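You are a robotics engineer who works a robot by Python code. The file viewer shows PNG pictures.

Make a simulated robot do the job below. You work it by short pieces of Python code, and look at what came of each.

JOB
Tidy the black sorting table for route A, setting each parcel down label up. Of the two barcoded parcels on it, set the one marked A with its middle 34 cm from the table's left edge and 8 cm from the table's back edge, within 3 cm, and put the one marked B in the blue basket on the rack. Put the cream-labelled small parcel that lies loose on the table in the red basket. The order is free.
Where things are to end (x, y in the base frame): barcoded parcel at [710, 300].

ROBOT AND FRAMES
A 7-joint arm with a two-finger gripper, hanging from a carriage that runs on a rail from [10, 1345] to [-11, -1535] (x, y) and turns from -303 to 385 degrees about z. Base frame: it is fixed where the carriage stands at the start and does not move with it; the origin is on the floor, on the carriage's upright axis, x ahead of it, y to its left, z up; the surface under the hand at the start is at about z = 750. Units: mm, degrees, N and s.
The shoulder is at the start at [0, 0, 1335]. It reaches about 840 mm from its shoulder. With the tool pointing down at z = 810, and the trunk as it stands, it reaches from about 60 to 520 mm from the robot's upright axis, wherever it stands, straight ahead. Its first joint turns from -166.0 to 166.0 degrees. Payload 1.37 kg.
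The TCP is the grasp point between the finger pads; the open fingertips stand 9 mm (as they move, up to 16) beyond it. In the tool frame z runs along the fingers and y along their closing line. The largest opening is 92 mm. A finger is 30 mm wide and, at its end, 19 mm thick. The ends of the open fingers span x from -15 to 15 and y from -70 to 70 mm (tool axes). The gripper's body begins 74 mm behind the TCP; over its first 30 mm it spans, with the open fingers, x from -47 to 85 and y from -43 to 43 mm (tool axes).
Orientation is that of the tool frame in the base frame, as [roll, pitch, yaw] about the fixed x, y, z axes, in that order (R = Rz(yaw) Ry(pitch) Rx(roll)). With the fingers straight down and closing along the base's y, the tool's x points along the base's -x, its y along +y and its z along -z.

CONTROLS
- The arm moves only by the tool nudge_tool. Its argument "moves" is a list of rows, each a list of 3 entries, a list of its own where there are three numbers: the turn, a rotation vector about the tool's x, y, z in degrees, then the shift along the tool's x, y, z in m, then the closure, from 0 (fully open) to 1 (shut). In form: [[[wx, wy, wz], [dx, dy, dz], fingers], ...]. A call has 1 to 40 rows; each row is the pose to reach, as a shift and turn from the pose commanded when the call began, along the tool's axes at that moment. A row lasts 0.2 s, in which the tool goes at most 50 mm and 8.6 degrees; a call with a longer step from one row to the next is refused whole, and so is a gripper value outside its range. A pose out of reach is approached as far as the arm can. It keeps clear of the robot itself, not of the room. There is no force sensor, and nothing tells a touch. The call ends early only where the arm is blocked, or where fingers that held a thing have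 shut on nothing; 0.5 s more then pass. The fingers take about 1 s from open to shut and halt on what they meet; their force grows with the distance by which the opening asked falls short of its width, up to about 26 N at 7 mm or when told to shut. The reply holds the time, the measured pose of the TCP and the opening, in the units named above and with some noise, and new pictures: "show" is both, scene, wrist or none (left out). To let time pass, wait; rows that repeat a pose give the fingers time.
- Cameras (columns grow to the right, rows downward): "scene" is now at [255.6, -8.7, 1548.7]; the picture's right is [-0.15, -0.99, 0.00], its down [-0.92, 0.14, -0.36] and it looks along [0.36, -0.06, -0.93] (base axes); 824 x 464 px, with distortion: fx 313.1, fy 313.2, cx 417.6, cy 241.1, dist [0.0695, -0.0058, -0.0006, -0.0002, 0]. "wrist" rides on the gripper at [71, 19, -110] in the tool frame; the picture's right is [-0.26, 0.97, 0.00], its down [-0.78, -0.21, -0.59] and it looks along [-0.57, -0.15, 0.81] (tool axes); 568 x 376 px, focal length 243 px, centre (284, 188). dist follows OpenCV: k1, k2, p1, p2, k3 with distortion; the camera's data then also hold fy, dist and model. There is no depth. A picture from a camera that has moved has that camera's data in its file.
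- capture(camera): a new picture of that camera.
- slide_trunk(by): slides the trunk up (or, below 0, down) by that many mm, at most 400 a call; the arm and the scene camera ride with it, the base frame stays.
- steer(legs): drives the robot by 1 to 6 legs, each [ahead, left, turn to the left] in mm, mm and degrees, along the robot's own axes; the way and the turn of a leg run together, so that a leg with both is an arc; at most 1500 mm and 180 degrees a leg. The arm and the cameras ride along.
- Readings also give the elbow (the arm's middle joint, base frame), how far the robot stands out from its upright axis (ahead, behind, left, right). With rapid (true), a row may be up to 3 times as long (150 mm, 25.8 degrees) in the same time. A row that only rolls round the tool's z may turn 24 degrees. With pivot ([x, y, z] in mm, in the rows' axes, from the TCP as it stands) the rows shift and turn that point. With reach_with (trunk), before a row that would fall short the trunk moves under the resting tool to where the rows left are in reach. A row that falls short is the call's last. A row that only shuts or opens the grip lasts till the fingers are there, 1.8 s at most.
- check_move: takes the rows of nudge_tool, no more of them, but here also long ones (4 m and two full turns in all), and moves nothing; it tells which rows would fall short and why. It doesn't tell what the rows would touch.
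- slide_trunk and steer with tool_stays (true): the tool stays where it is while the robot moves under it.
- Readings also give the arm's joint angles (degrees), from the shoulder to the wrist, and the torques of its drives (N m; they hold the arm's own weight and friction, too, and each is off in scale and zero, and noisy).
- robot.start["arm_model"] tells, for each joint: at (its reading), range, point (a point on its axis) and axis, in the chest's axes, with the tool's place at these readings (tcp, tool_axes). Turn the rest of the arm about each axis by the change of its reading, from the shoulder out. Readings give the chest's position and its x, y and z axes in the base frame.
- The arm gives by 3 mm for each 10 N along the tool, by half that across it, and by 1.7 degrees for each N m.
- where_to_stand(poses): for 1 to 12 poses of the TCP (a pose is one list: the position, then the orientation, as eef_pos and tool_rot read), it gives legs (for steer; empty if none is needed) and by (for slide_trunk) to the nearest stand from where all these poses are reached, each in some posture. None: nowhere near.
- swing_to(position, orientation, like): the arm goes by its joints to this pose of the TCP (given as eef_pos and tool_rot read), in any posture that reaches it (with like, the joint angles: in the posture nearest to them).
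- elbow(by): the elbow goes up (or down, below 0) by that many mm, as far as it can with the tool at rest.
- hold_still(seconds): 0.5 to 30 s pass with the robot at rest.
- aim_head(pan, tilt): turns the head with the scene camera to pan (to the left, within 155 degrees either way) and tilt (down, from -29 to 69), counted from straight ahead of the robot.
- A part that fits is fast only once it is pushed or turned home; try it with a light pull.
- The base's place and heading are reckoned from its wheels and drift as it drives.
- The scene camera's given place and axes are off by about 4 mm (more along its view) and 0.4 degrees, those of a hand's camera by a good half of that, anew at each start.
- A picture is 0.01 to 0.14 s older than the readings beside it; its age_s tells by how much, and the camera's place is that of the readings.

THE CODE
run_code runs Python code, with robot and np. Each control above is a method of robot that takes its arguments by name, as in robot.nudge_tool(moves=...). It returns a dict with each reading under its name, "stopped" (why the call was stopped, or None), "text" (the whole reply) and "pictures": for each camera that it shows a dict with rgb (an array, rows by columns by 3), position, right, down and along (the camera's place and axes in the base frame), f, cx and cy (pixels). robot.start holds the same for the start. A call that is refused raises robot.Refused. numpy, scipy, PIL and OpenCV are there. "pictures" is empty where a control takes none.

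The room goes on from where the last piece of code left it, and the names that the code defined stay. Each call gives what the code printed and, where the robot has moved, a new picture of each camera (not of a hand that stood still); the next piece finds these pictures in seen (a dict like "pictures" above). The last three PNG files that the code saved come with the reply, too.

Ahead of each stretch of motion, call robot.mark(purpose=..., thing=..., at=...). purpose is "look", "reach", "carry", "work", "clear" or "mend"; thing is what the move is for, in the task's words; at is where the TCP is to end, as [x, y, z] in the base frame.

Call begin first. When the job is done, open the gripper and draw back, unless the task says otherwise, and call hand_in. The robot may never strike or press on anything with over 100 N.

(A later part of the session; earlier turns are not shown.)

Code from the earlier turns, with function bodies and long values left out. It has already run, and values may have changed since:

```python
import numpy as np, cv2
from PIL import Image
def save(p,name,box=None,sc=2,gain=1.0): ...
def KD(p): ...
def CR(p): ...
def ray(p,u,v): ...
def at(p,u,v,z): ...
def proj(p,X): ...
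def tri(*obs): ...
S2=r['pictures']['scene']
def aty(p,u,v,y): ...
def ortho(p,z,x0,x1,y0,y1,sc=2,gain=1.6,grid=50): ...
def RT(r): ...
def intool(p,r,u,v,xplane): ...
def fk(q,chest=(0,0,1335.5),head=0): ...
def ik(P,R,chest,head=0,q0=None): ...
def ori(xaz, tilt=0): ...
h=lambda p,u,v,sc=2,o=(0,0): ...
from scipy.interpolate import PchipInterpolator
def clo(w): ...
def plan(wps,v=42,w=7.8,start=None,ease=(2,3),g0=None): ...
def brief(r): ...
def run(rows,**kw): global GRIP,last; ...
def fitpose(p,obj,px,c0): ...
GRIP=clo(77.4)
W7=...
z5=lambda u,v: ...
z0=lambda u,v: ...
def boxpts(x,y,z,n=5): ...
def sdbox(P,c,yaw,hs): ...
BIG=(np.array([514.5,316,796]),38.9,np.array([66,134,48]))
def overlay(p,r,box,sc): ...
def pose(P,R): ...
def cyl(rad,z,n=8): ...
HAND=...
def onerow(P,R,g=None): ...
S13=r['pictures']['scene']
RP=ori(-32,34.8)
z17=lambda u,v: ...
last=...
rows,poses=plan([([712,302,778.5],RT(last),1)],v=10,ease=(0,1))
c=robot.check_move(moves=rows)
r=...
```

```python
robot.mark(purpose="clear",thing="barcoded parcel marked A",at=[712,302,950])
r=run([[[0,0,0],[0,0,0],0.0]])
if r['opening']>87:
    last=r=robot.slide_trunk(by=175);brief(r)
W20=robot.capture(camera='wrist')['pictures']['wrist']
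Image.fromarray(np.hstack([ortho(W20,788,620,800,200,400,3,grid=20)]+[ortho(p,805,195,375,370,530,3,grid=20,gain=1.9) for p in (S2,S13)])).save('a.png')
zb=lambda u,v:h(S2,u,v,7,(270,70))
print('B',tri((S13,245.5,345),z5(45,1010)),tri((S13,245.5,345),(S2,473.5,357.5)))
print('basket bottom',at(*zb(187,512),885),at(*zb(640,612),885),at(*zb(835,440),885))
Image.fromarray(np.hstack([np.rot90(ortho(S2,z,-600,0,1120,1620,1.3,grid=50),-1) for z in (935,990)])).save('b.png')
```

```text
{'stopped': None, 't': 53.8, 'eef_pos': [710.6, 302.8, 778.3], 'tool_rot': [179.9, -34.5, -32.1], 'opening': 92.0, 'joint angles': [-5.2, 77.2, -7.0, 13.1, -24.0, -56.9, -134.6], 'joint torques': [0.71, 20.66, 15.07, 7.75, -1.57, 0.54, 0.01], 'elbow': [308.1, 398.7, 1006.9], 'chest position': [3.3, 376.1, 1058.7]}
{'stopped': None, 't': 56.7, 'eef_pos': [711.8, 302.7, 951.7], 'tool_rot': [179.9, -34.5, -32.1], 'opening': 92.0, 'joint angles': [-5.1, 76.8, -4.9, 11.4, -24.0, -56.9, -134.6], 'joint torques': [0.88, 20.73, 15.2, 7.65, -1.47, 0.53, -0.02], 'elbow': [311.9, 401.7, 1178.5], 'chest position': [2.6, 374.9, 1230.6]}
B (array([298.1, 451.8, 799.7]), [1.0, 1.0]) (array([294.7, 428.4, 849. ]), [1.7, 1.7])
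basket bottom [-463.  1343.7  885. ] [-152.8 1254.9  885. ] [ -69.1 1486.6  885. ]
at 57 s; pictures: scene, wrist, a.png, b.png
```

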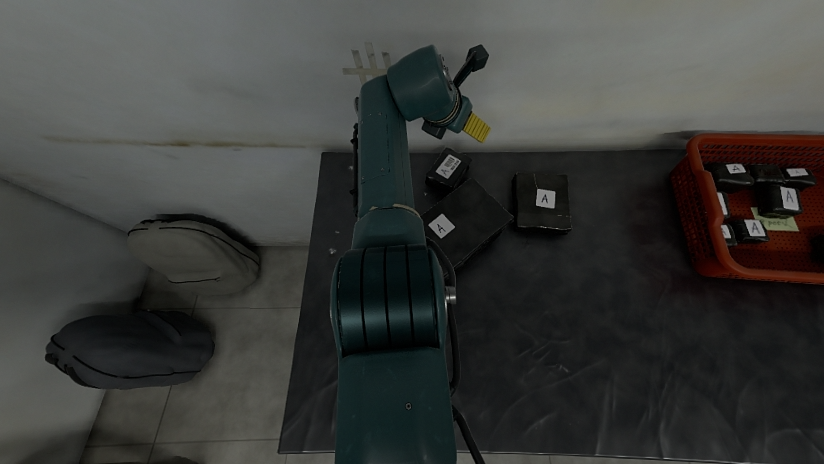

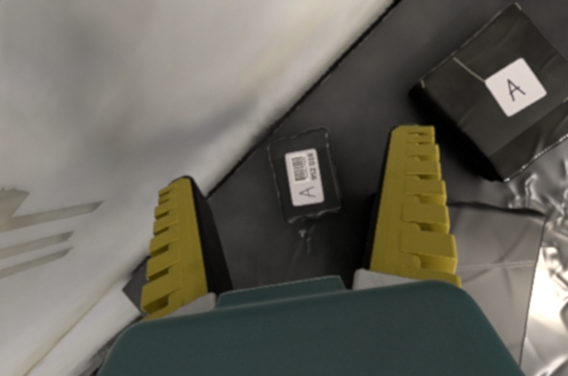

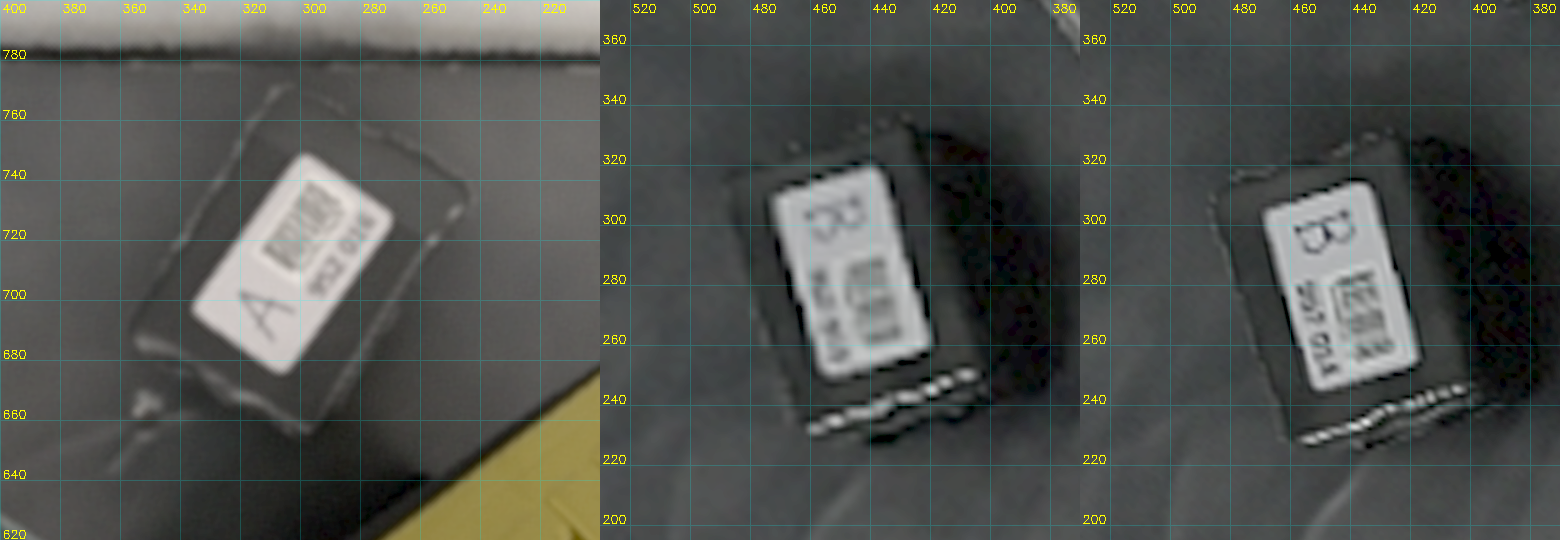

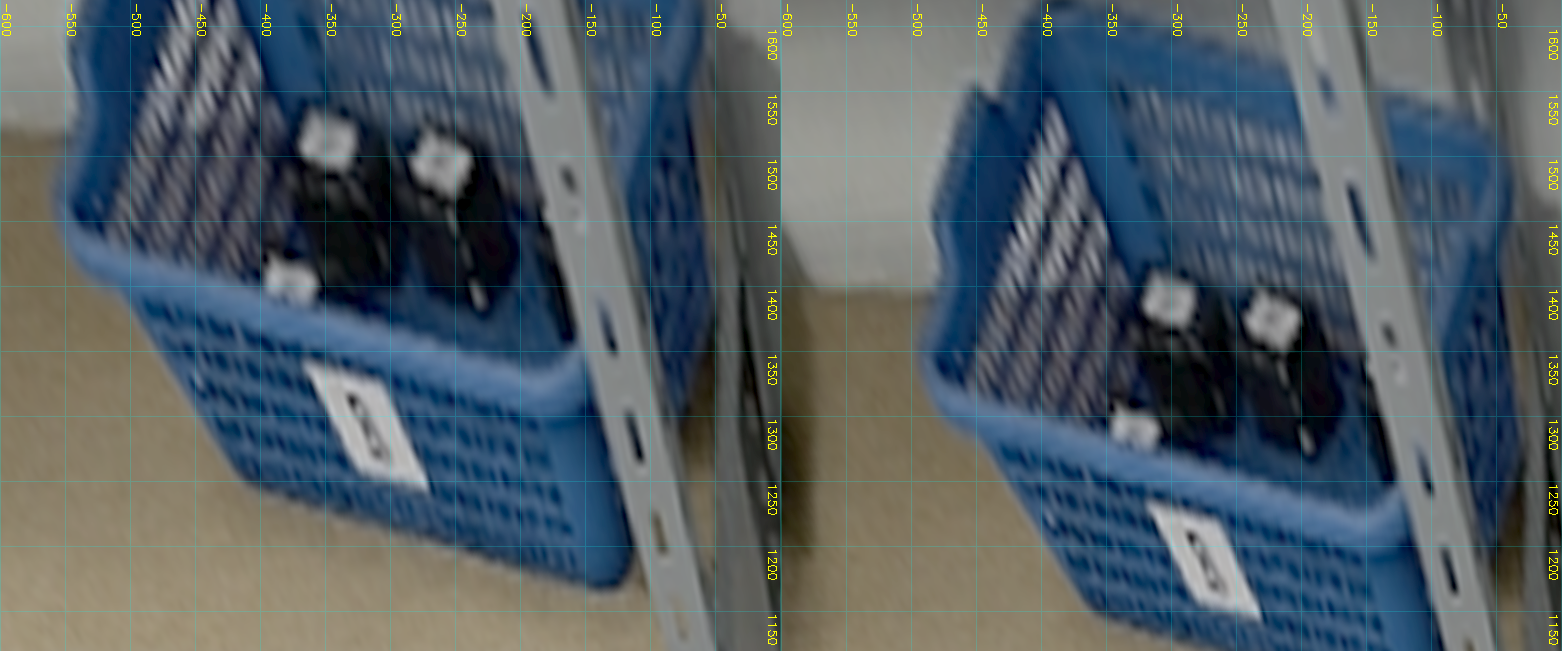

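```python
RB=ori(195,14);GB=np.array([281,449.5,783.])
pre=GB-55*RB[:,2]
wps=[([540,365,925],ori(-95,18),0),([350,435,885],ori(-150,6),0),(pre,RB,0)]
rows,poses=plan(wps,v=42,w=7.8)
c=robot.check_move(moves=rows+[onerow(GB,RB)]);print(len(rows),c['text'])
q=last['joint angles']
for p,R in poses+[(GB,RB)]:
    q,e=ik(p,R,last['chest position'],q0=q);print(p,round(sdbox(HAND@R.T+p,*BIG).min()),q,round(e,1))
```

```text
21 every row is in reach
[706.2 304.7 951.1] 95 [  -5.2   77.5   -6.    11.7  -24.6  -58.6 -131.8] 0.0
[694.7 308.8 949.7] 93 [  -6.1   73.2   -0.5   12.4  -25.   -63.6 -127.6] 0.0
[676.8 315.3 947.3] 91 [  -7.2   69.4    3.9   13.8  -25.3  -70.3 -121. ] 0.0
[658.2 322.  944.6] 89 [  -8.2   66.     7.7   15.3  -25.   -76.5 -114.6] 0.0
[638.7 329.1 941.7] 87 [  -9.1   62.3   11.4   17.3  -24.3  -82.6 -108.3] 0.0
[618.5 336.4 938.4] 84 [  -9.9   58.    15.4   19.9  -23.2  -88.6 -102. ] 0.0
[597.4 344.1 934.9] 81 [-10.5  53.3  19.4  23.1 -22.  -94.4 -95.6] 0.0
[575.6 352.  931.2] 78 [-11.2  48.1  23.5  27.  -20.5 -99.9 -88.9] 0.0
[553.1 360.2 927.3] 74 [ -11.8   42.4   27.6   31.5  -19.  -105.1  -81.9] 0.0
[529.9 368.7 923.3] 70 [ -12.5   36.4   31.6   36.6  -17.3 -109.8  -74.4] 0.0
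[506.5 377.4 919.6] 66 [ -13.2   30.    35.5   42.3  -15.5 -114.   -66.7] 0.0
[482.8 386.4 916. ] 62 [ -13.9   20.6   48.1   39.7  -13.1 -115.   -57.9] 0.0
[458.6 395.5 912.1] 63 [ -14.8   11.1   60.2   37.1  -10.6 -115.   -48.7] 0.0
[433.7 404.9 907.7] 59 [ -15.8    1.7   69.9   37.1   -8.3 -115.   -39.5] 0.0
[407.8 414.5 902.3] 54 [ -17.1   -7.6   77.3   39.4   -6.  -115.   -30.1] 0.0
[380.3 424.5 895.2] 46 [ -18.5  -17.1   82.8   43.6   -3.7 -115.   -20.4] 0.0
[350.6 434.8 885.2] 35 [ -20.3  -26.2   86.4   48.9   -1.2 -115.   -10.3] 0.0
[324.5 443.4 867.8] 22 [ -22.3  -31.6   87.3   50.9    0.5 -115.    -1.1] 0.0
[308.9 448.3 852.4] 35 [ -23.6  -33.1   86.9   50.2    1.4 -115.     4.9] 0.0
[298.9 451.4 841.7] 48 [ -24.4  -33.7   86.4   49.5    2.1 -115.     8.7] 0.0
[293.9 452.9 836.4] 54 [ -24.8  -34.    86.    49.2    2.6 -115.    10.6] 0.0
[281.  449.5 783. ] 62 [ -25.1  -36.    81.2   48.2    2.6 -107.2   10.6] 0.0
at 57 s; pictures: scene, wrist
```

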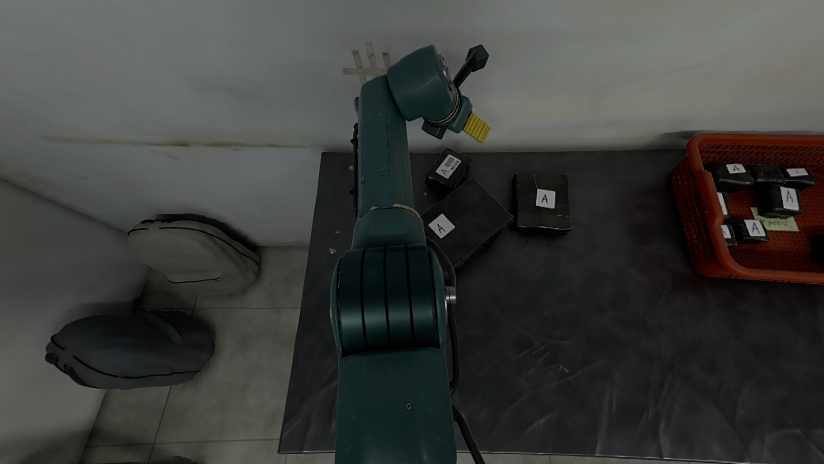

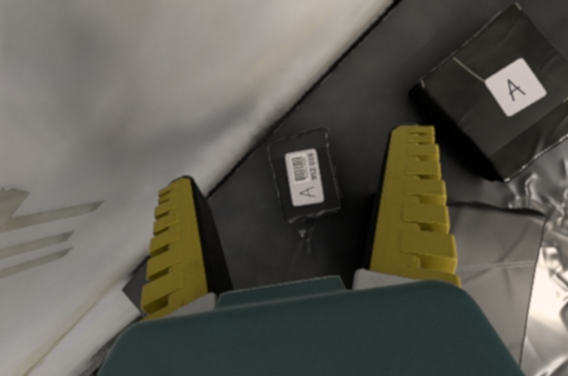

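```python
pre=GB-62*RB[:,2]
wps=[([540,375,928],ori(-95,18),0),([348,452,897],ori(-150,5),0),(pre,RB,0)]
rows,poses=plan(wps,v=42,w=7.8)
c=robot.check_move(moves=rows+[onerow(GB,RB)]);print(len(rows),c['text'],min(sdbox(HAND@R.T+p,*BIG).min() for p,R in poses))
if 'every row' in c['text']:
    robot.mark(purpose="reach",thing="barcoded parcel marked B",at=[281,450,783])
    r=run(rows,show='both');S21=r['pictures']['scene'];W21=r['pictures']['wrist'];print(r['text'])
    Image.fromarray(np.hstack([ortho(p,802,195,375,370,530,4,grid=20,gain=1.9) for p in (S13,W21)])).save('a.png')
    save(W21,'b.png',(130,20,470,300),4,1.5)
```

```text
21 every row is in reach 33.555467646167024
{'stopped': None, 't': 61.3, 'eef_pos': [293.5, 451.5, 842.3], 'tool_rot': [-179.8, -13.8, -165.0], 'opening': 92.0, 'joint angles': [-24.9, -32.9, 83.0, 52.4, 2.4, -116.1, 10.4], 'joint torques': [1.02, 6.65, 13.49, 7.05, -1.02, -0.25, 0.05], 'elbow': [55.3, 398.7, 1031.5], 'chest position': [3.2, 375.7, 1236.0]}
t: 61.3
eef_pos: [293.5, 451.5, 842.3]
tool_rot: [-179.8, -13.8, -165.0]
opening: 92.0
joint angles: [-24.9, -32.9, 83.0, 52.4, 2.4, -116.1, 10.4]
joint torques: [1.02, 6.65, 13.49, 7.05, -1.02, -0.25, 0.05]
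elbow: [55.3, 398.7, 1031.5]
joints allow a turn about the tool's z of: [160.0, -180.0]
trunk travel left (down, up): [-273.0, 387.0]
robot x, y, heading: [1.7, 376.4, -0.2]
stands out: [394.0, 160.0, 194.0, 110.0]
chest position: [3.2, 375.7, 1236.0]
chest axes: [[1.0, -0.0066, 0.0], [0.0066, 1.0, 0.0], [0.0, 0.0, 1.0]]
head pan, tilt: [0.0, 68.7]
at 61 s; pictures: scene, wrist, a.png, b.png
```

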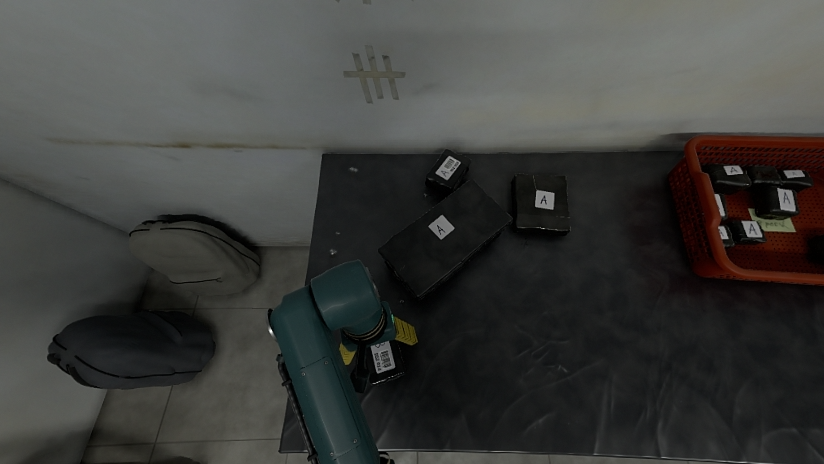

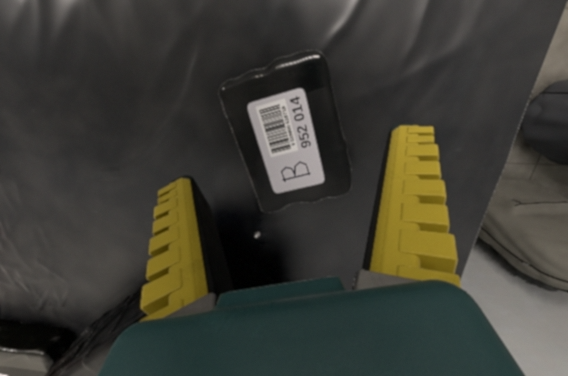

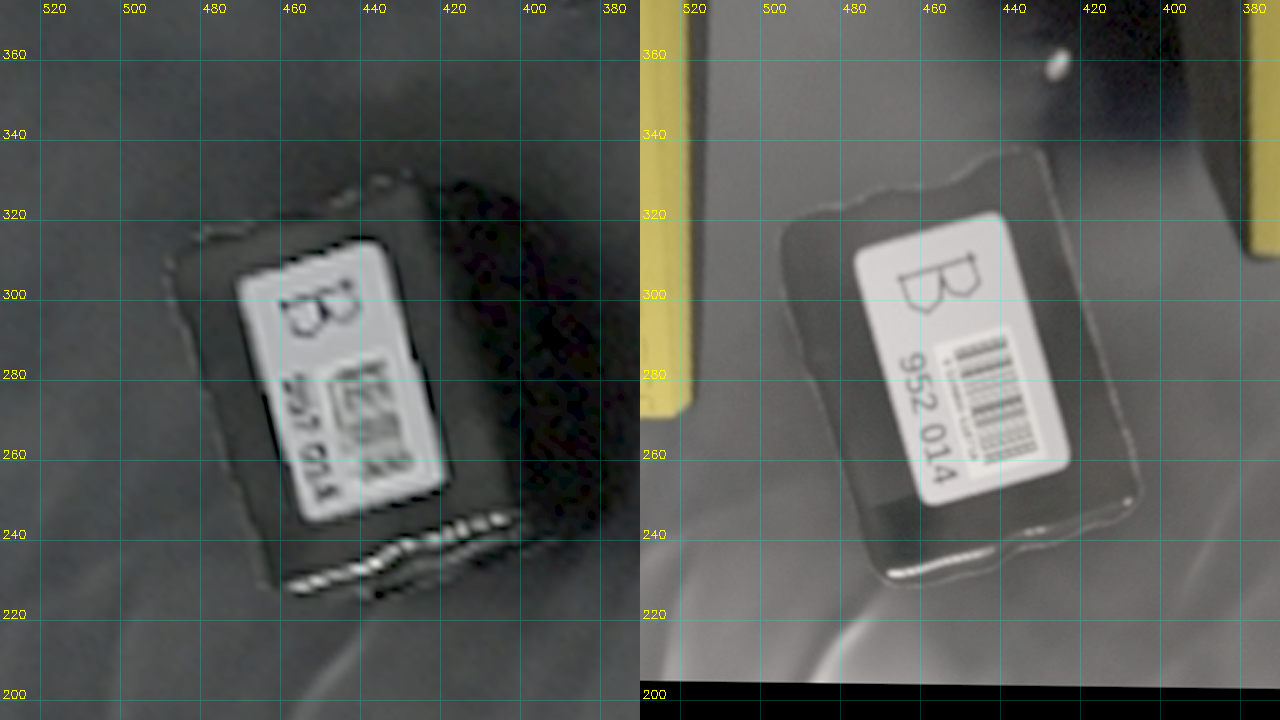

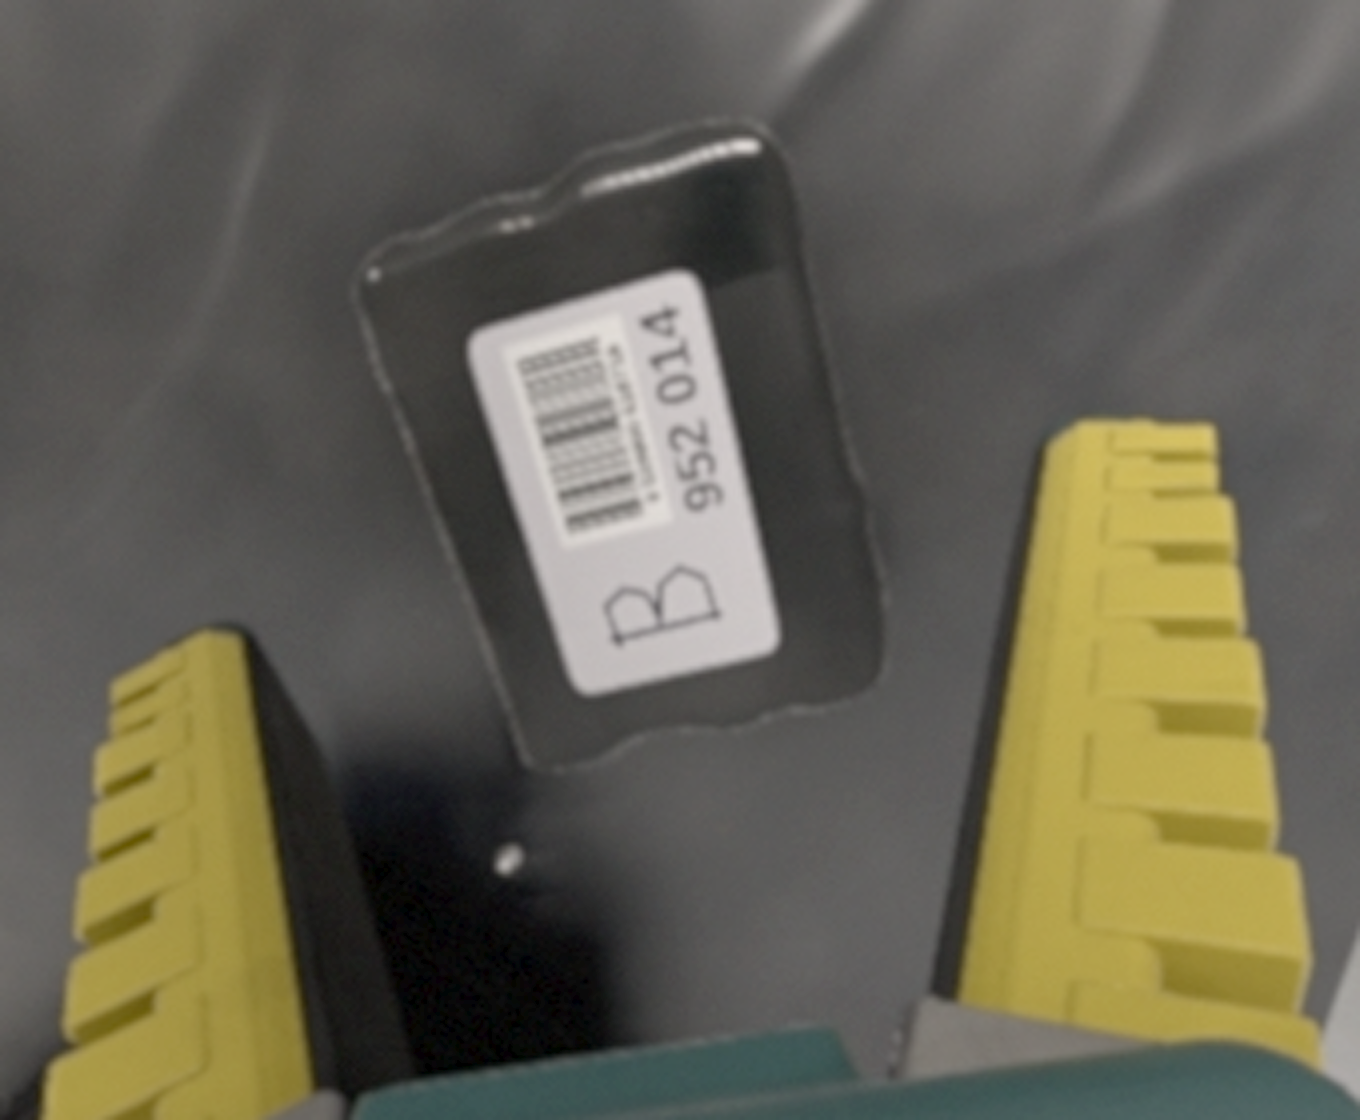

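```python
GB=np.array([284,449.3,785.])
rows,poses=plan([(GB,RB,0)],v=16,ease=(1,2))
r=run(rows,show='wrist');W22=r['pictures']['wrist']
if not r['stopped'] and np.linalg.norm(r['eef_pos']-GB)<4.5:
    r=run([[[0,0,0],[0,0,0],1.0]],show='both');W23=r['pictures']['wrist'];RgB=r
    Image.fromarray(np.hstack([ortho(p,804,195,375,370,530,4,grid=20,gain=1.9) for p in (W22,W23)])).save('a.png')
```

```text
{'stopped': None, 't': 63.0, 'eef_pos': [284.7, 450.3, 785.1], 'tool_rot': [-179.8, -13.8, -165.0], 'opening': 92.0, 'joint angles': [-25.4, -33.9, 78.4, 49.1, 2.4, -107.2, 10.4], 'joint torques': [0.85, 6.28, 12.87, 6.78, -1.01, -0.26, 0.0], 'elbow': [44.9, 398.7, 1018.0], 'chest position': [3.2, 375.7, 1236.0]}
{'stopped': None, 't': 64.1, 'eef_pos': [284.7, 449.8, 785.2], 'tool_rot': [-180.0, -14.3, -165.0], 'opening': 73.0, 'joint angles': [-25.2, -33.5, 78.4, 48.7, 2.5, -107.6, 10.3], 'joint torques': [0.79, 6.79, 13.67, 7.18, -1.1, -0.4, 0.03], 'elbow': [46.4, 395.5, 1020.6], 'chest position': [3.1, 375.7, 1236.0]}
at 64 s; pictures: scene, wrist, a.png
```

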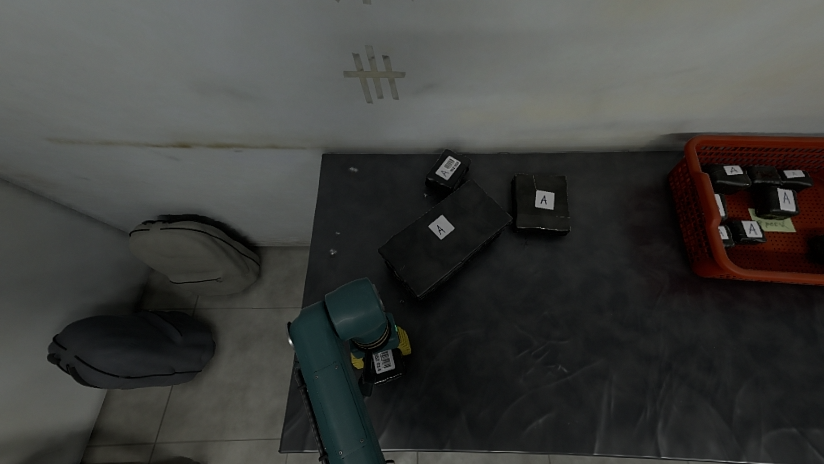

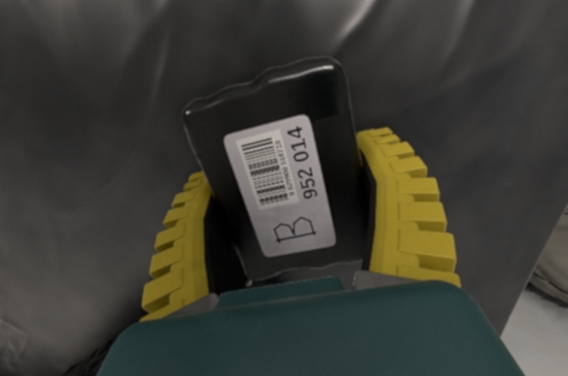

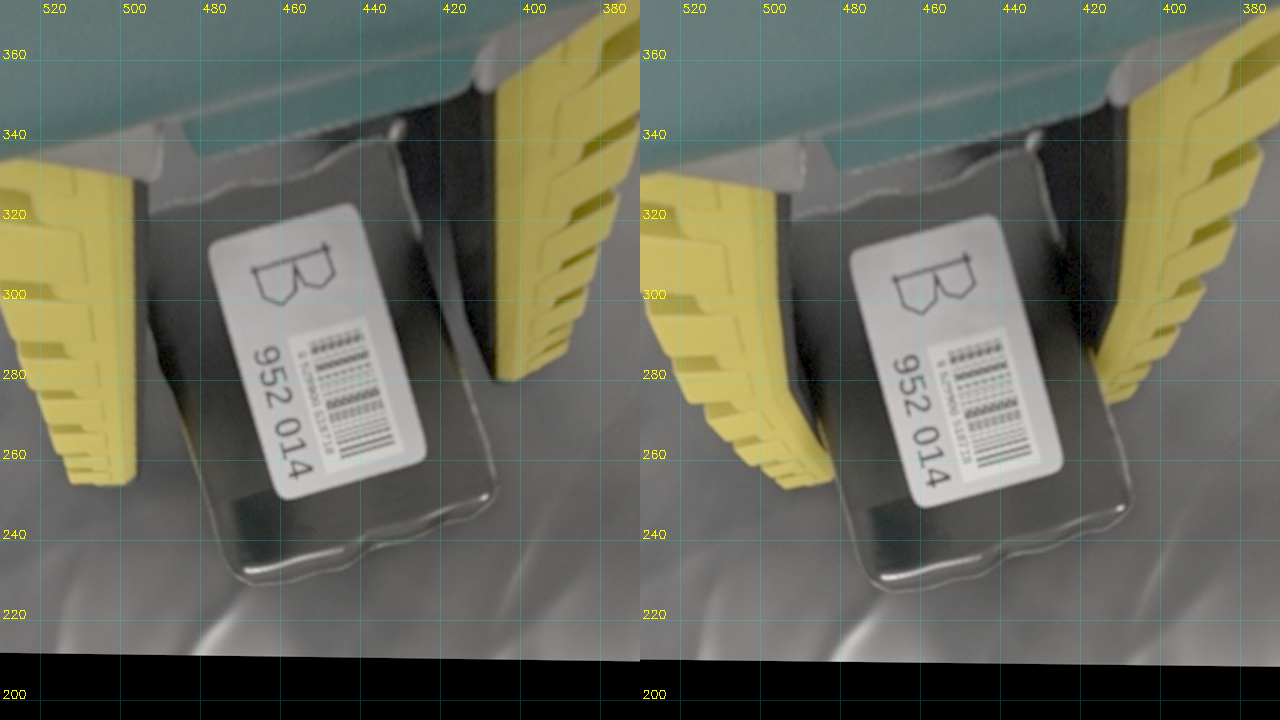

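```python
for cz in (1236,1280):
  ch=(6,790,cz);q=[-130,0,70,40,-30,-100,-130]
  for P,a,t in (([-285,1080,1000],100,35),([-285,1080,1050],100,45),([-280,1180,1055],90,47),([-265,1300,1050],80,47),([-255,1350,990],75,28),([-255,1350,925],75,14)):
    q,e=ik(np.array(P),ori(a,t),ch,q0=q);print(cz,P,q,round(e,1),fk(q,ch)[2][5])
print(at(W7,*h(W7,857,864,5,(170,40))[1:],0)*0,[aty(W7,*h(W7,u,v,5,(170,40))[1:],y) for u,v,y in ((857,892,1260),(857,838,1173),(900,1060,1173))])
```

```text
1236 [-285, 1080, 1000] [-158.2  -28.8   78.    74.6  -29.9 -101.9 -133.9] 0.0 [-262.8  954.  1182.7]
1236 [-285, 1080, 1050] [-162.   -29.9   79.6   78.   -39.3  -99.8 -134.9] 0.0 [-257.6  924.7 1207.7]
1236 [-280, 1180, 1055] [-149.   -11.8   74.    61.9  -38.9  -94.  -134.6] 0.0 [-280.  1016.9 1207.1]
1236 [-265, 1300, 1050] [-136.5   13.6   59.9   42.3  -37.7  -86.2 -131.1] 0.0 [-293.3 1139.4 1202.1]
1236 [-255, 1350, 990] [-128.    37.7   42.7   25.   -22.   -87.9 -129.6] 0.0 [-282.1 1248.9 1186.9]
1236 [-255, 1350, 925] [-124.3   51.8   26.5   16.2  -10.6  -85.3 -130.7] 0.0 [-269.  1297.9 1141.4]
1280 [-285, 1080, 1000] [-158.2  -32.1   74.4   74.5  -29.3  -95.7 -130.3] 0.0 [-262.8  954.  1182.7]
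1280 [-285, 1080, 1050] [-162.1  -34.1   75.7   78.8  -38.8  -94.2 -130.2] 0.0 [-257.6  924.7 1207.7]
1280 [-280, 1180, 1055] [-149.   -15.7   70.7   62.8  -38.8  -89.1 -130.7] 0.0 [-280.  1016.9 1207.1]
1280 [-265, 1300, 1050] [-136.5   10.3   57.1   42.9  -38.   -81.8 -127.8] 0.0 [-293.3 1139.4 1202.1]
1280 [-255, 1350, 990] [-128.    35.5   39.7   25.   -22.2  -83.1 -127.6] 0.0 [-282.1 1248.9 1186.9]
1280 [-255, 1350, 925] [-124.3   53.2   19.7   15.3  -10.8  -79.2 -129.5] 0.0 [-269.  1297.9 1141.4]
[ 0. -0. -0.] [array([-292.8, 1260. ,  996.4]), array([-282.4, 1173. ,  907.1]), array([-281.5, 1173. , 1255.9])]
at 64 s; pictures: none, as the robot has not moved
```

```python
wps=[([280,470,850],ori(192,10),1),([170,660,915],ori(160,16),1),([-70,725,985],ori(128,30),1),([-287,660,1035],ori(100,42),1)]
rows,poses=plan(wps,v=42,w=7)
c=robot.check_move(moves=rows);print(len(rows),c['text'],min(sdbox(HAND@R.T+p,*BIG).min() for p,R in poses))
if 'every row' in c['text']:
    robot.mark(purpose="carry",thing="barcoded parcel marked B",at=[-255,1350,925])
    r=run(rows)
    last=r=robot.aim_head(pan=122,tilt=40);S24=r['pictures']['scene'];W24=robot.capture(camera='wrist')['pictures']['wrist']
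    save(S24,'a.png',None,2,1.4)
```

```text
22 would fall short: row 5, 6, 7, 8, 9, 10, 11, 12, 13, 16, 17, 18, 19, 20, 21, 22 (row 5: joint 3, 6 at its end (1 is at the shoulder); short by 31.0 mm and 4.0 degrees; another posture of the arm reaches the last pose; with reach_with the robot looks for a place from which the rows are in reach) 62.95165899433398
at 64 s; pictures: scene, wrist
```

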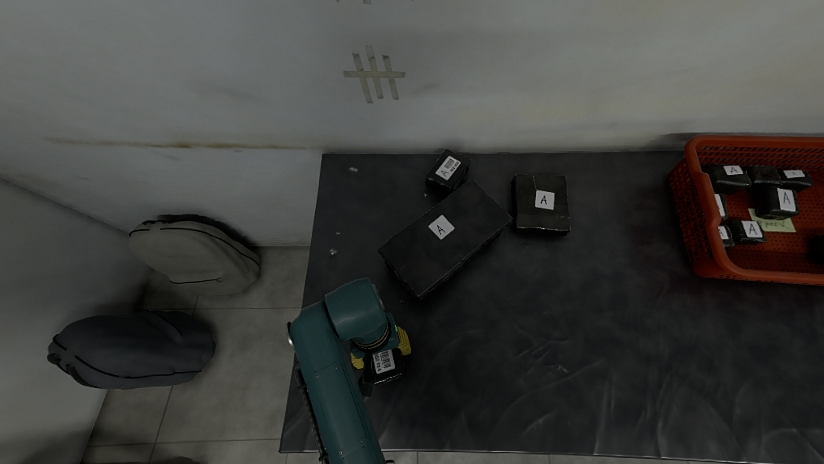

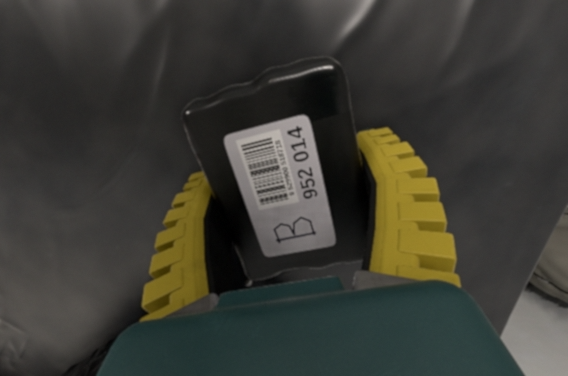

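```python
def show(poses,ch=None):
    q=last['joint angles'];ch=last['chest position'] if ch is None else ch
    for p,R in poses:
        q,e=ik(p,R,ch,q0=q);print(p,q,round(e,1))
wps=[([280,470,828],ori(192,11),1),([190,680,855],ori(155,12),1),([-60,770,915],ori(120,26),1),([-290,690,1010],ori(100,42),1)]
rows,poses=plan(wps,v=42,w=7)
c=robot.check_move(moves=rows);print(len(rows),c['text'],min(sdbox(HAND@R.T+p,*BIG).min() for p,R in poses))
show(poses)
```

```text
23 would fall short: row 16, 17, 18, 19, 20, 21, 22, 23 (row 16: joint 3, 7 at its end (1 is at the shoulder); short by 15.0 mm and 2.0 degrees; another posture of the arm reaches the last pose; with reach_with the robot looks for a place from which the rows are in reach) 64.2055514608559
[284. 454. 798.] [ -25.5  -35.7   80.4   51.     2.7 -108.8   11.7] 0.0
[281.4 464.4 822.6] [ -27.4  -39.    83.8   55.1    3.  -110.8   15.3] 0.0
[271.7 500.1 836.4] [ -33.   -39.2   85.5   55.9    5.1 -112.2   27.1] 0.0
[259.8 538.4 841.3] [ -38.8  -38.    86.    55.2    7.1 -112.    39.7] 0.0
[246.5 576.5 844.3] [ -44.5  -36.1   86.1   53.9    8.9 -111.2   52.1] 0.0
[231.3 613.8 846.8] [ -49.9  -33.8   85.8   52.2   10.4 -109.8   64.3] 0.0
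[213.3 649.4 849.7] [ -55.2  -31.6   85.5   50.8   11.6 -108.    76.5] 0.0
[191.2 678.9 854.7] [ -60.2  -31.1   85.9   50.6   12.4 -106.2   88.3] 0.0
[161.  701.6 862.3] [ -65.6  -33.2   87.4   52.5   13.3 -104.3  100.4] 0.0
[126.3 720.8 870.1] [ -71.2  -36.    88.9   54.9   14.2 -102.2  111.9] 0.0
[ 90.1 736.8 878. ] [-77.  -38.8  90.2  57.5  14.5 -99.6 122.9] 0.0
[ 52.8 750.  886.2] [-83.1 -41.5  91.2  60.2  14.2 -96.7 133.6] 0.0
[ 14.8 760.4 895. ] [-89.6 -44.   91.8  62.8  12.9 -93.4 144.2] 0.0
[-23.8 767.5 904.7] [-96.6 -46.1  92.2  65.4  10.5 -90.1 154.9] 0.0
[-62.5 770.  915.8] [-104.3  -48.1   92.3   68.     6.8  -86.9  165.7] 0.0
[-100.8  767.6  928.4] [-109.6  -50.8   95.    67.9    4.6  -83.6  172. ] 15.7
[-138.3  761.1  942.1] [-111.1  -51.5   95.    69.9    5.9  -81.8  172. ] 52.3
[-174.5  750.8  956.6] [-112.9  -53.1   95.    72.5    7.   -79.6  172. ] 87.8
[-209.4  737.   971.6] [-115.   -55.3   95.    75.5    7.9  -77.1  172. ] 122.0
[-242.8  720.1  987. ] [-117.2  -58.    95.    78.8    8.7  -74.2  172. ] 154.5
[-266.8  705.7  998.5] [-119.   -60.3   95.    81.3    9.2  -71.9  172. ] 177.9
[-282.4  695.4 1006.2] [-120.2  -61.9   95.    83.     9.6  -70.2  172. ] 192.9
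[-290.  690. 1010.] [-120.9  -62.6   95.    83.8    9.7  -69.3  172. ] 200.3
at 64 s; pictures: scene, wrist
```

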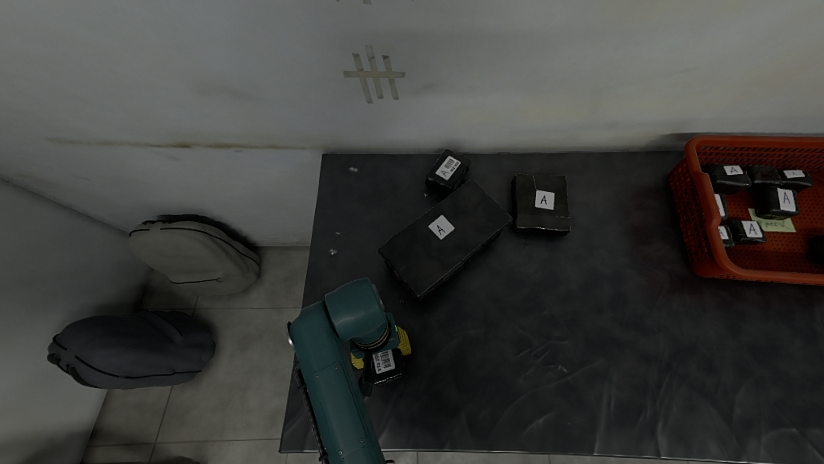

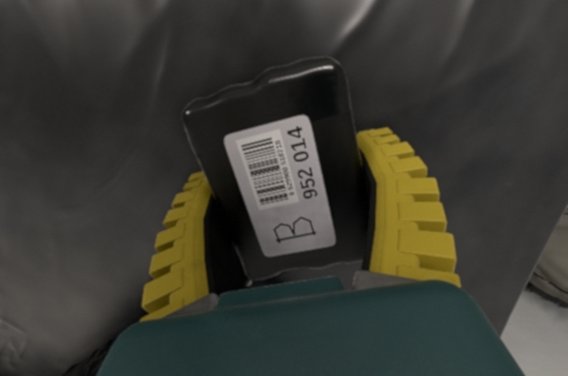

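```python
def plan2(wps,a0,t0,v=42,w=7.8,ease=(2,3),g0=None):
    """wps: (pos,xaz,tilt,closure)"""
    P0,R0=np.array(last['eef_pos']),RT(last)
    A=np.array([np.r_[P0,a0,t0,GRIP if g0 is None else g0]]+[np.r_[a[0],a[1:]] for a in wps],float)
    dist=lambda F:np.maximum(np.linalg.norm(np.diff(F[:,:3],axis=0),axis=1)/v,np.linalg.norm(np.diff(F[:,3:5],axis=0),axis=1)/w)+1e-9
    k=np.r_[0,np.cumsum(dist(A))];f=PchipInterpolator(k,A);u=np.linspace(0,k[-1],1500);S=np.r_[0,np.cumsum(dist(f(u)))]
    n=1
    while True:
        i=np.arange(n);sp=np.minimum(1,np.minimum((i+1)/(ease[0]+1),(n-i)/(ease[1]+1)))
        if sp.sum()>=S[-1]: break
        n+=1
    F=f(np.interp(np.cumsum(sp)/sp.sum()*S[-1],S,u))
    poses=[(a[:3],ori(a[3],a[4])) for a in F]
    return [onerow(p,R,float(np.clip(a[5],0,1))) for (p,R),a in zip(poses,F)],poses
wps=[([280,466,828],197,11,1),([190,680,865],270,6,1),([-50,770,925],350,14,1),([-270,705,1010],425,35,1)]
rows,poses=plan2(wps,195,14.3,w=8.2)
c=robot.check_move(moves=rows);print(len(rows),c['text'],min(sdbox(HAND@R.T+p,*BIG).min() for p,R in poses))
show(poses[::2])
if 'every row' in c['text']:
    robot.mark(purpose="carry",thing="barcoded parcel marked B",at=[-255,1350,925])
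    r=run(rows)
    last=r=robot.aim_head(pan=122,tilt=40);S24=r['pictures']['scene'];W24=robot.capture(camera='wrist')['pictures']['wrist']
    save(S24,'a.png',None,2,1.4)
```

```text
32 would fall short: row 25, 26, 27, 28, 29, 30, 31, 32 (row 25: joint 4, 6 at its end (1 is at the shoulder); short by 23.0 mm and 301.0 degrees; another posture of the arm reaches the last pose; with reach_with the robot looks for a place from which the rows are in reach) 63.723454590783426
[283.6 453.7 798.6] [ -25.7  -35.8   80.5   51.1    2.5 -108.9   10.8] 0.0
[270.3 497.9 839.8] [ -35.   -41.    85.6   58.     2.  -111.9   12. ] 0.0
[252.5 554.9 849.3] [ -46.4  -38.8   85.8   57.2    0.9 -111.8    6.8] 0.0
[235.  602.9 853.8] [ -55.2  -34.4   84.8   54.2   -0.1 -111.5   -1.1] 0.0
[215.6 644.5 857.9] [ -62.5  -29.4   83.4   50.9   -1.2 -111.1  -10.4] 0.0
[191.8 678.2 864.4] [ -69.1  -25.6   82.6   48.5   -2.2 -111.1  -20.6] 0.0
[156.6 704.9 874.6] [ -76.5  -23.5   82.8   47.3   -3.3 -112.1  -29.9] 0.0
[109.5 729.8 885.9] [ -85.4  -20.8   82.8   45.5   -4.9 -113.6  -38. ] 0.0
[ 55.8 750.6 898. ] [ -95.   -17.1   82.3   43.    -7.1 -114.9  -45.5] 0.0
[  0.6 764.8 911.1] [-104.3  -13.6   83.7   37.7   -9.8 -115.   -53.4] 0.0
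[-50.9 770.  925.3] [-113.   -11.1   84.6   34.3  -13.  -115.   -62.1] 0.0
[-98.5 767.3 940.7] [-121.3   -9.7   85.2   33.1  -17.  -115.   -71.4] 0.0
[-145.3  759.2  957.6] [-129.9   -9.3   86.3   32.4  -21.9 -114.3  -80.7] 0.0
[-191.3  745.2  975.7] [-138.5  -10.3   87.9   32.5  -27.4 -112.6  -89.6] 0.0
[-236.5  724.8  994.9] [-147.3  -12.8   90.1   33.8  -32.9 -109.9  -97.9] 0.0
[-264.4  708.6 1007.5] [-152.9  -15.1   91.7   35.2  -36.2 -107.7 -102.8] 0.0
at 64 s; pictures: scene, wrist
```

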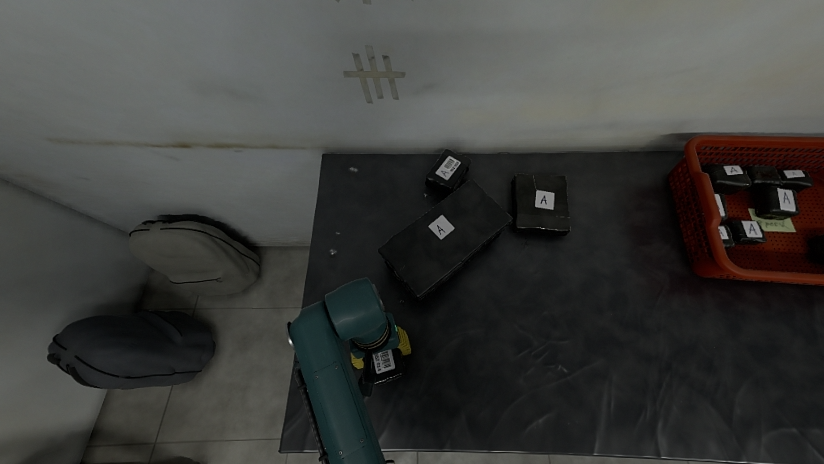

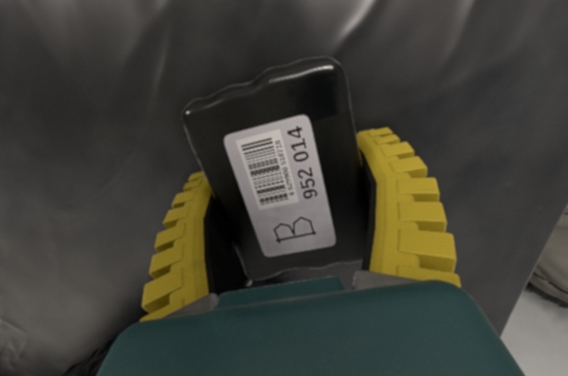

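```python
def unwrap(rows):
    prev=np.zeros(3)
    for row in rows:
        v=np.array(row[0]);n=np.linalg.norm(v)
        if n>1:
            alt=v*(n-360)/n
            if np.linalg.norm(alt-prev)<np.linalg.norm(v-prev): v=alt
        row[0]=list(map(float,v));prev=v
    return rows
wps=[([280,466,828],197,11,1),([190,680,860],270,6,1),([-50,770,905],350,14,1),([-270,705,1005],425,35,1)]
rows,poses=plan2(wps,195,14.3,w=8.0);rows=unwrap(rows)
print(np.linalg.norm(np.diff([r_[0] for r_ in rows],axis=0),axis=1).max())
c=robot.check_move(moves=rows);print(len(rows),c['text'])
if 'every row' in c['text']:
    robot.mark(purpose="carry",thing="barcoded parcel marked B",at=[-255,1350,925])
    r=run(rows)
    last=r=robot.aim_head(pan=122,tilt=40);S24=r['pictures']['scene'];W24=robot.capture(camera='wrist')['pictures']['wrist']
    save(S24,'a.png',None,2,1.4)
```

```text
9.452731910325053
33 every row is in reach
{'stopped': None, 't': 71.2, 'eef_pos': [-270.6, 703.4, 1003.7], 'tool_rot': [179.8, -35.6, 65.1], 'opening': 73.0, 'joint angles': [-154.8, -13.9, 85.2, 42.2, -37.8, -108.8, -104.7], 'joint torques': [1.13, 11.0, 14.59, 6.86, -1.74, 0.23, 0.05], 'elbow': [-106.5, 428.0, 1064.8], 'chest position': [2.8, 376.3, 1234.9]}
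at 74 s; pictures: scene, wrist, a.png
```

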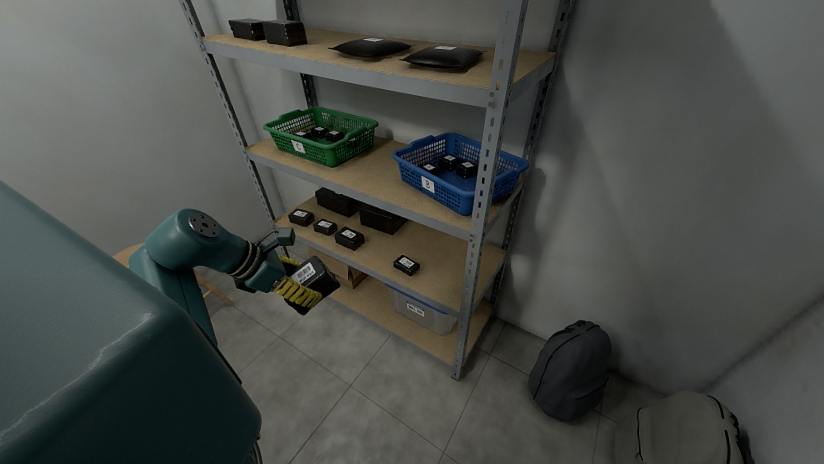

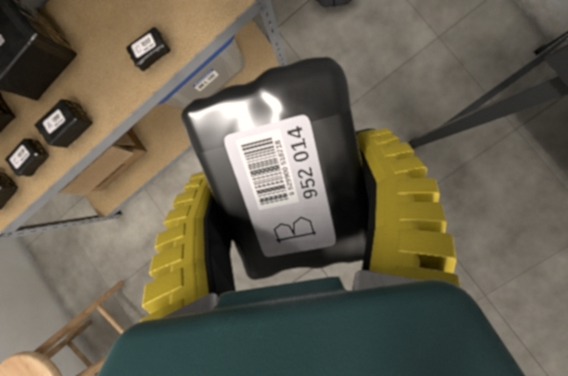

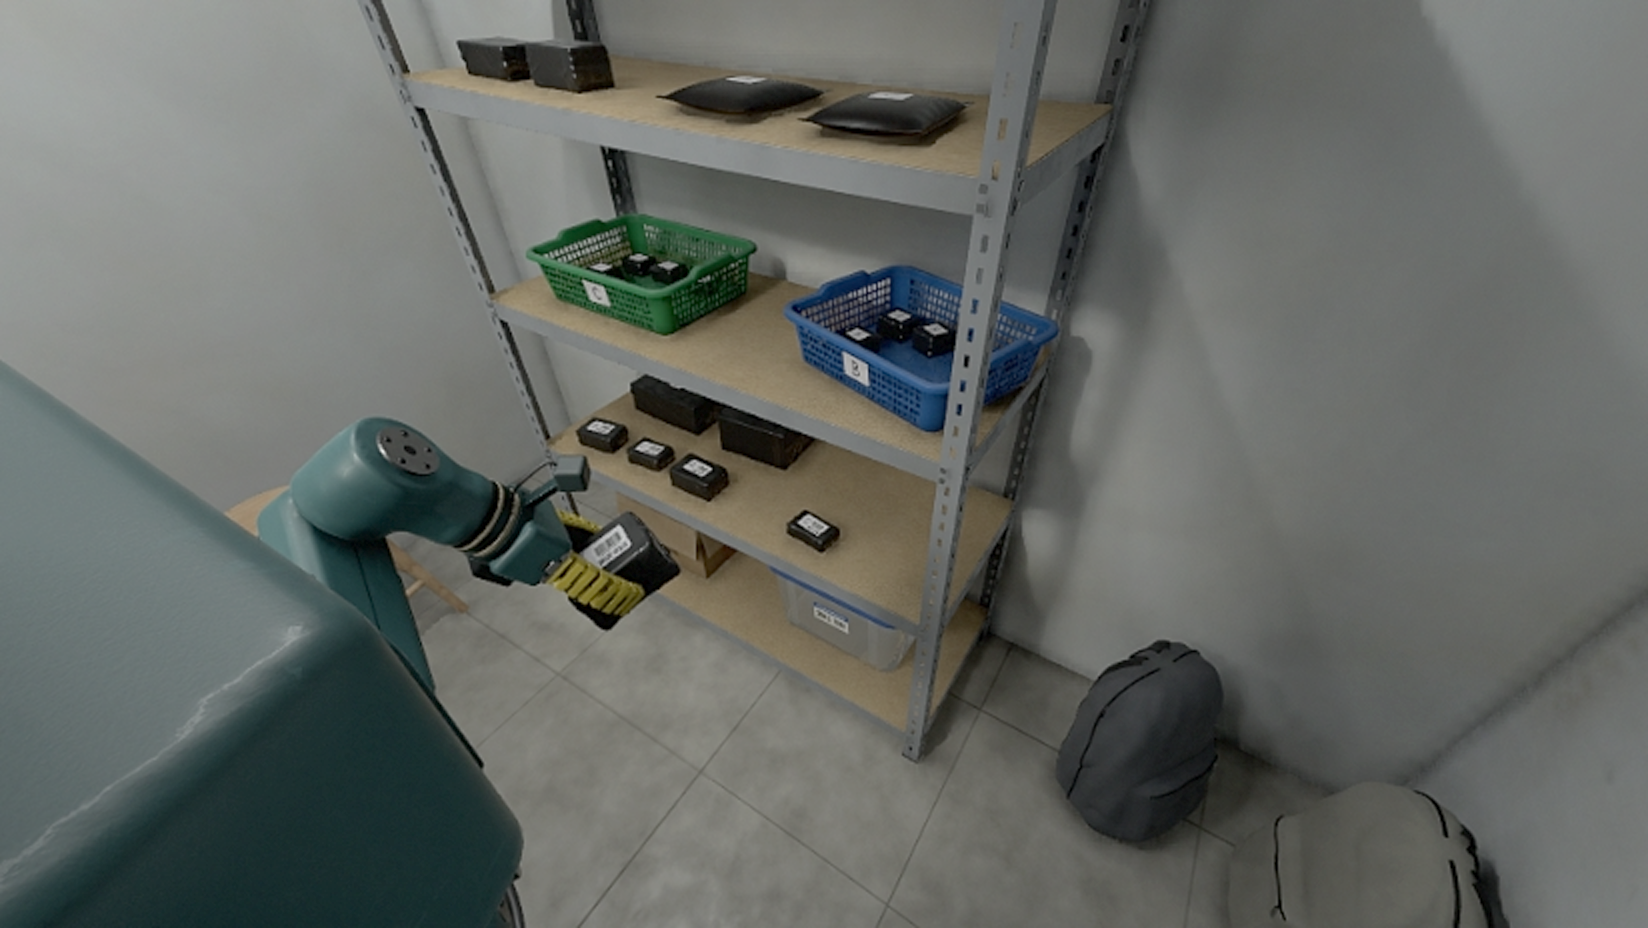

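```python
print(S24['position'])
print('foot',at(*h(S24,917,762),0),tri(h(S24,917,762),h(S2,785,593)))
print('small parcel',tri(h(S24,813,525),(W24,144,46)),tri(h(S24,813,525),h(S2,645,432)))
print('Blabel',tri(h(S24,855,370),h(S2,646,280)),tri(h(S24,855,370),h(W7,857,864,5,(170,40))))
for n,(u,v) in dict(s2top=(938,463),s3top=(976,176),s3bot=(972,214),s3botL=(415,106),s2topL=(497,303)).items(): print(n,aty(*h(S24,u,v),1175))
for a,b in (((901,316),(423,330)),((934,329),(545,347)),((858,334),(333,400))): print(tri(h(S24,*a),zb(*b)),at(*h(S24,*a),930))
save(S24,'a.png',(380,115,540,240),8,1.6)
```

```text
[ 157.4  447.4 1485.8]
foot [ -61.5 1174.2    0. ] (array([ -61.2, 1178. ,   -7.9]), [1.5, 1.5])
small parcel (array([-414.8, 1281.6,  517.5]), [1.2, 1.2]) (array([-404.8, 1268.5,  529.8]), [1.7, 1.7])
Blabel (array([-302.9, 1258. ,  952.2]), [0.1, 0.1]) (array([-302.4, 1258.7,  951.7]), [0.9, 0.9])
s2top [-105.7 1175.   890.2]
s3top [-107.9 1175.  1292.1]
s3bot [-106.3 1175.  1252.9]
s3botL [-1156.9  1175.   1251.2]
s2topL [-1141.7  1175.    897.6]
(array([-360.5, 1544.2,  919.9]), [0.2, 0.2]) [-351.  1524.3  930. ]
(array([-253.3, 1466.6,  949.5]), [1.8, 1.8]) [-270.4 1506.5  930. ]
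(array([-363.3, 1373.4,  951.1]), [1.4, 1.4]) [-385.8 1412.2  930. ]
at 74 s; pictures: a.png
```

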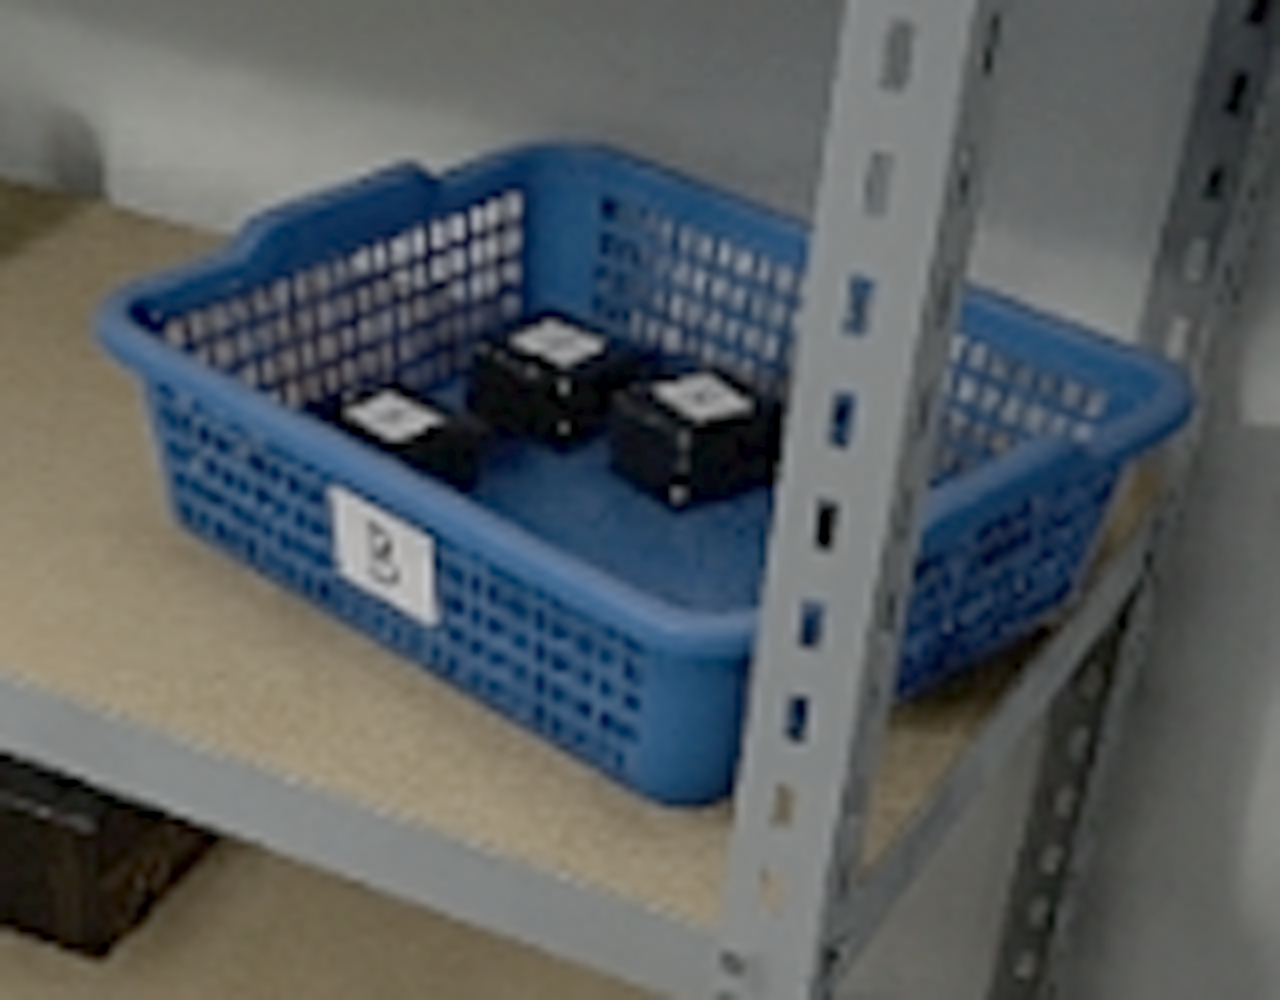

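```python
last=r=robot.steer(legs=[[0,400,0]]);print(r['text'])
S25=r['pictures']['scene'];W25=robot.capture(camera='wrist')['pictures']['wrist']
save(S25,'a.png',(200,100,560,380),4,1.5);save(W25,'b.png',None,2.5,1.3)
```

```text
t: 76.3
eef_pos: [-269.1, 1100.0, 1004.3]
tool_rot: [179.9, -35.4, 65.1]
opening: 73.0
joint angles: [-154.8, -13.9, 85.2, 42.2, -37.8, -108.8, -104.6]
joint torques: [1.07, 11.34, 14.57, 6.89, -1.76, 0.23, -0.01]
elbow: [-102.7, 822.4, 1066.4]
trunk travel left (down, up): [-274.0, 386.0]
robot x, y, heading: [3.5, 774.1, 0.1]
stands out: [292.0, 405.0, 365.0, 94.0]
chest position: [4.8, 770.9, 1234.7]
chest axes: [[1.0, -0.005, 0.0], [0.005, 1.0, 0.0001], [0.0, -0.0001, 1.0]]
head pan, tilt: [122.0, 40.0]
at 76 s; pictures: scene, wrist, a.png, b.png
```

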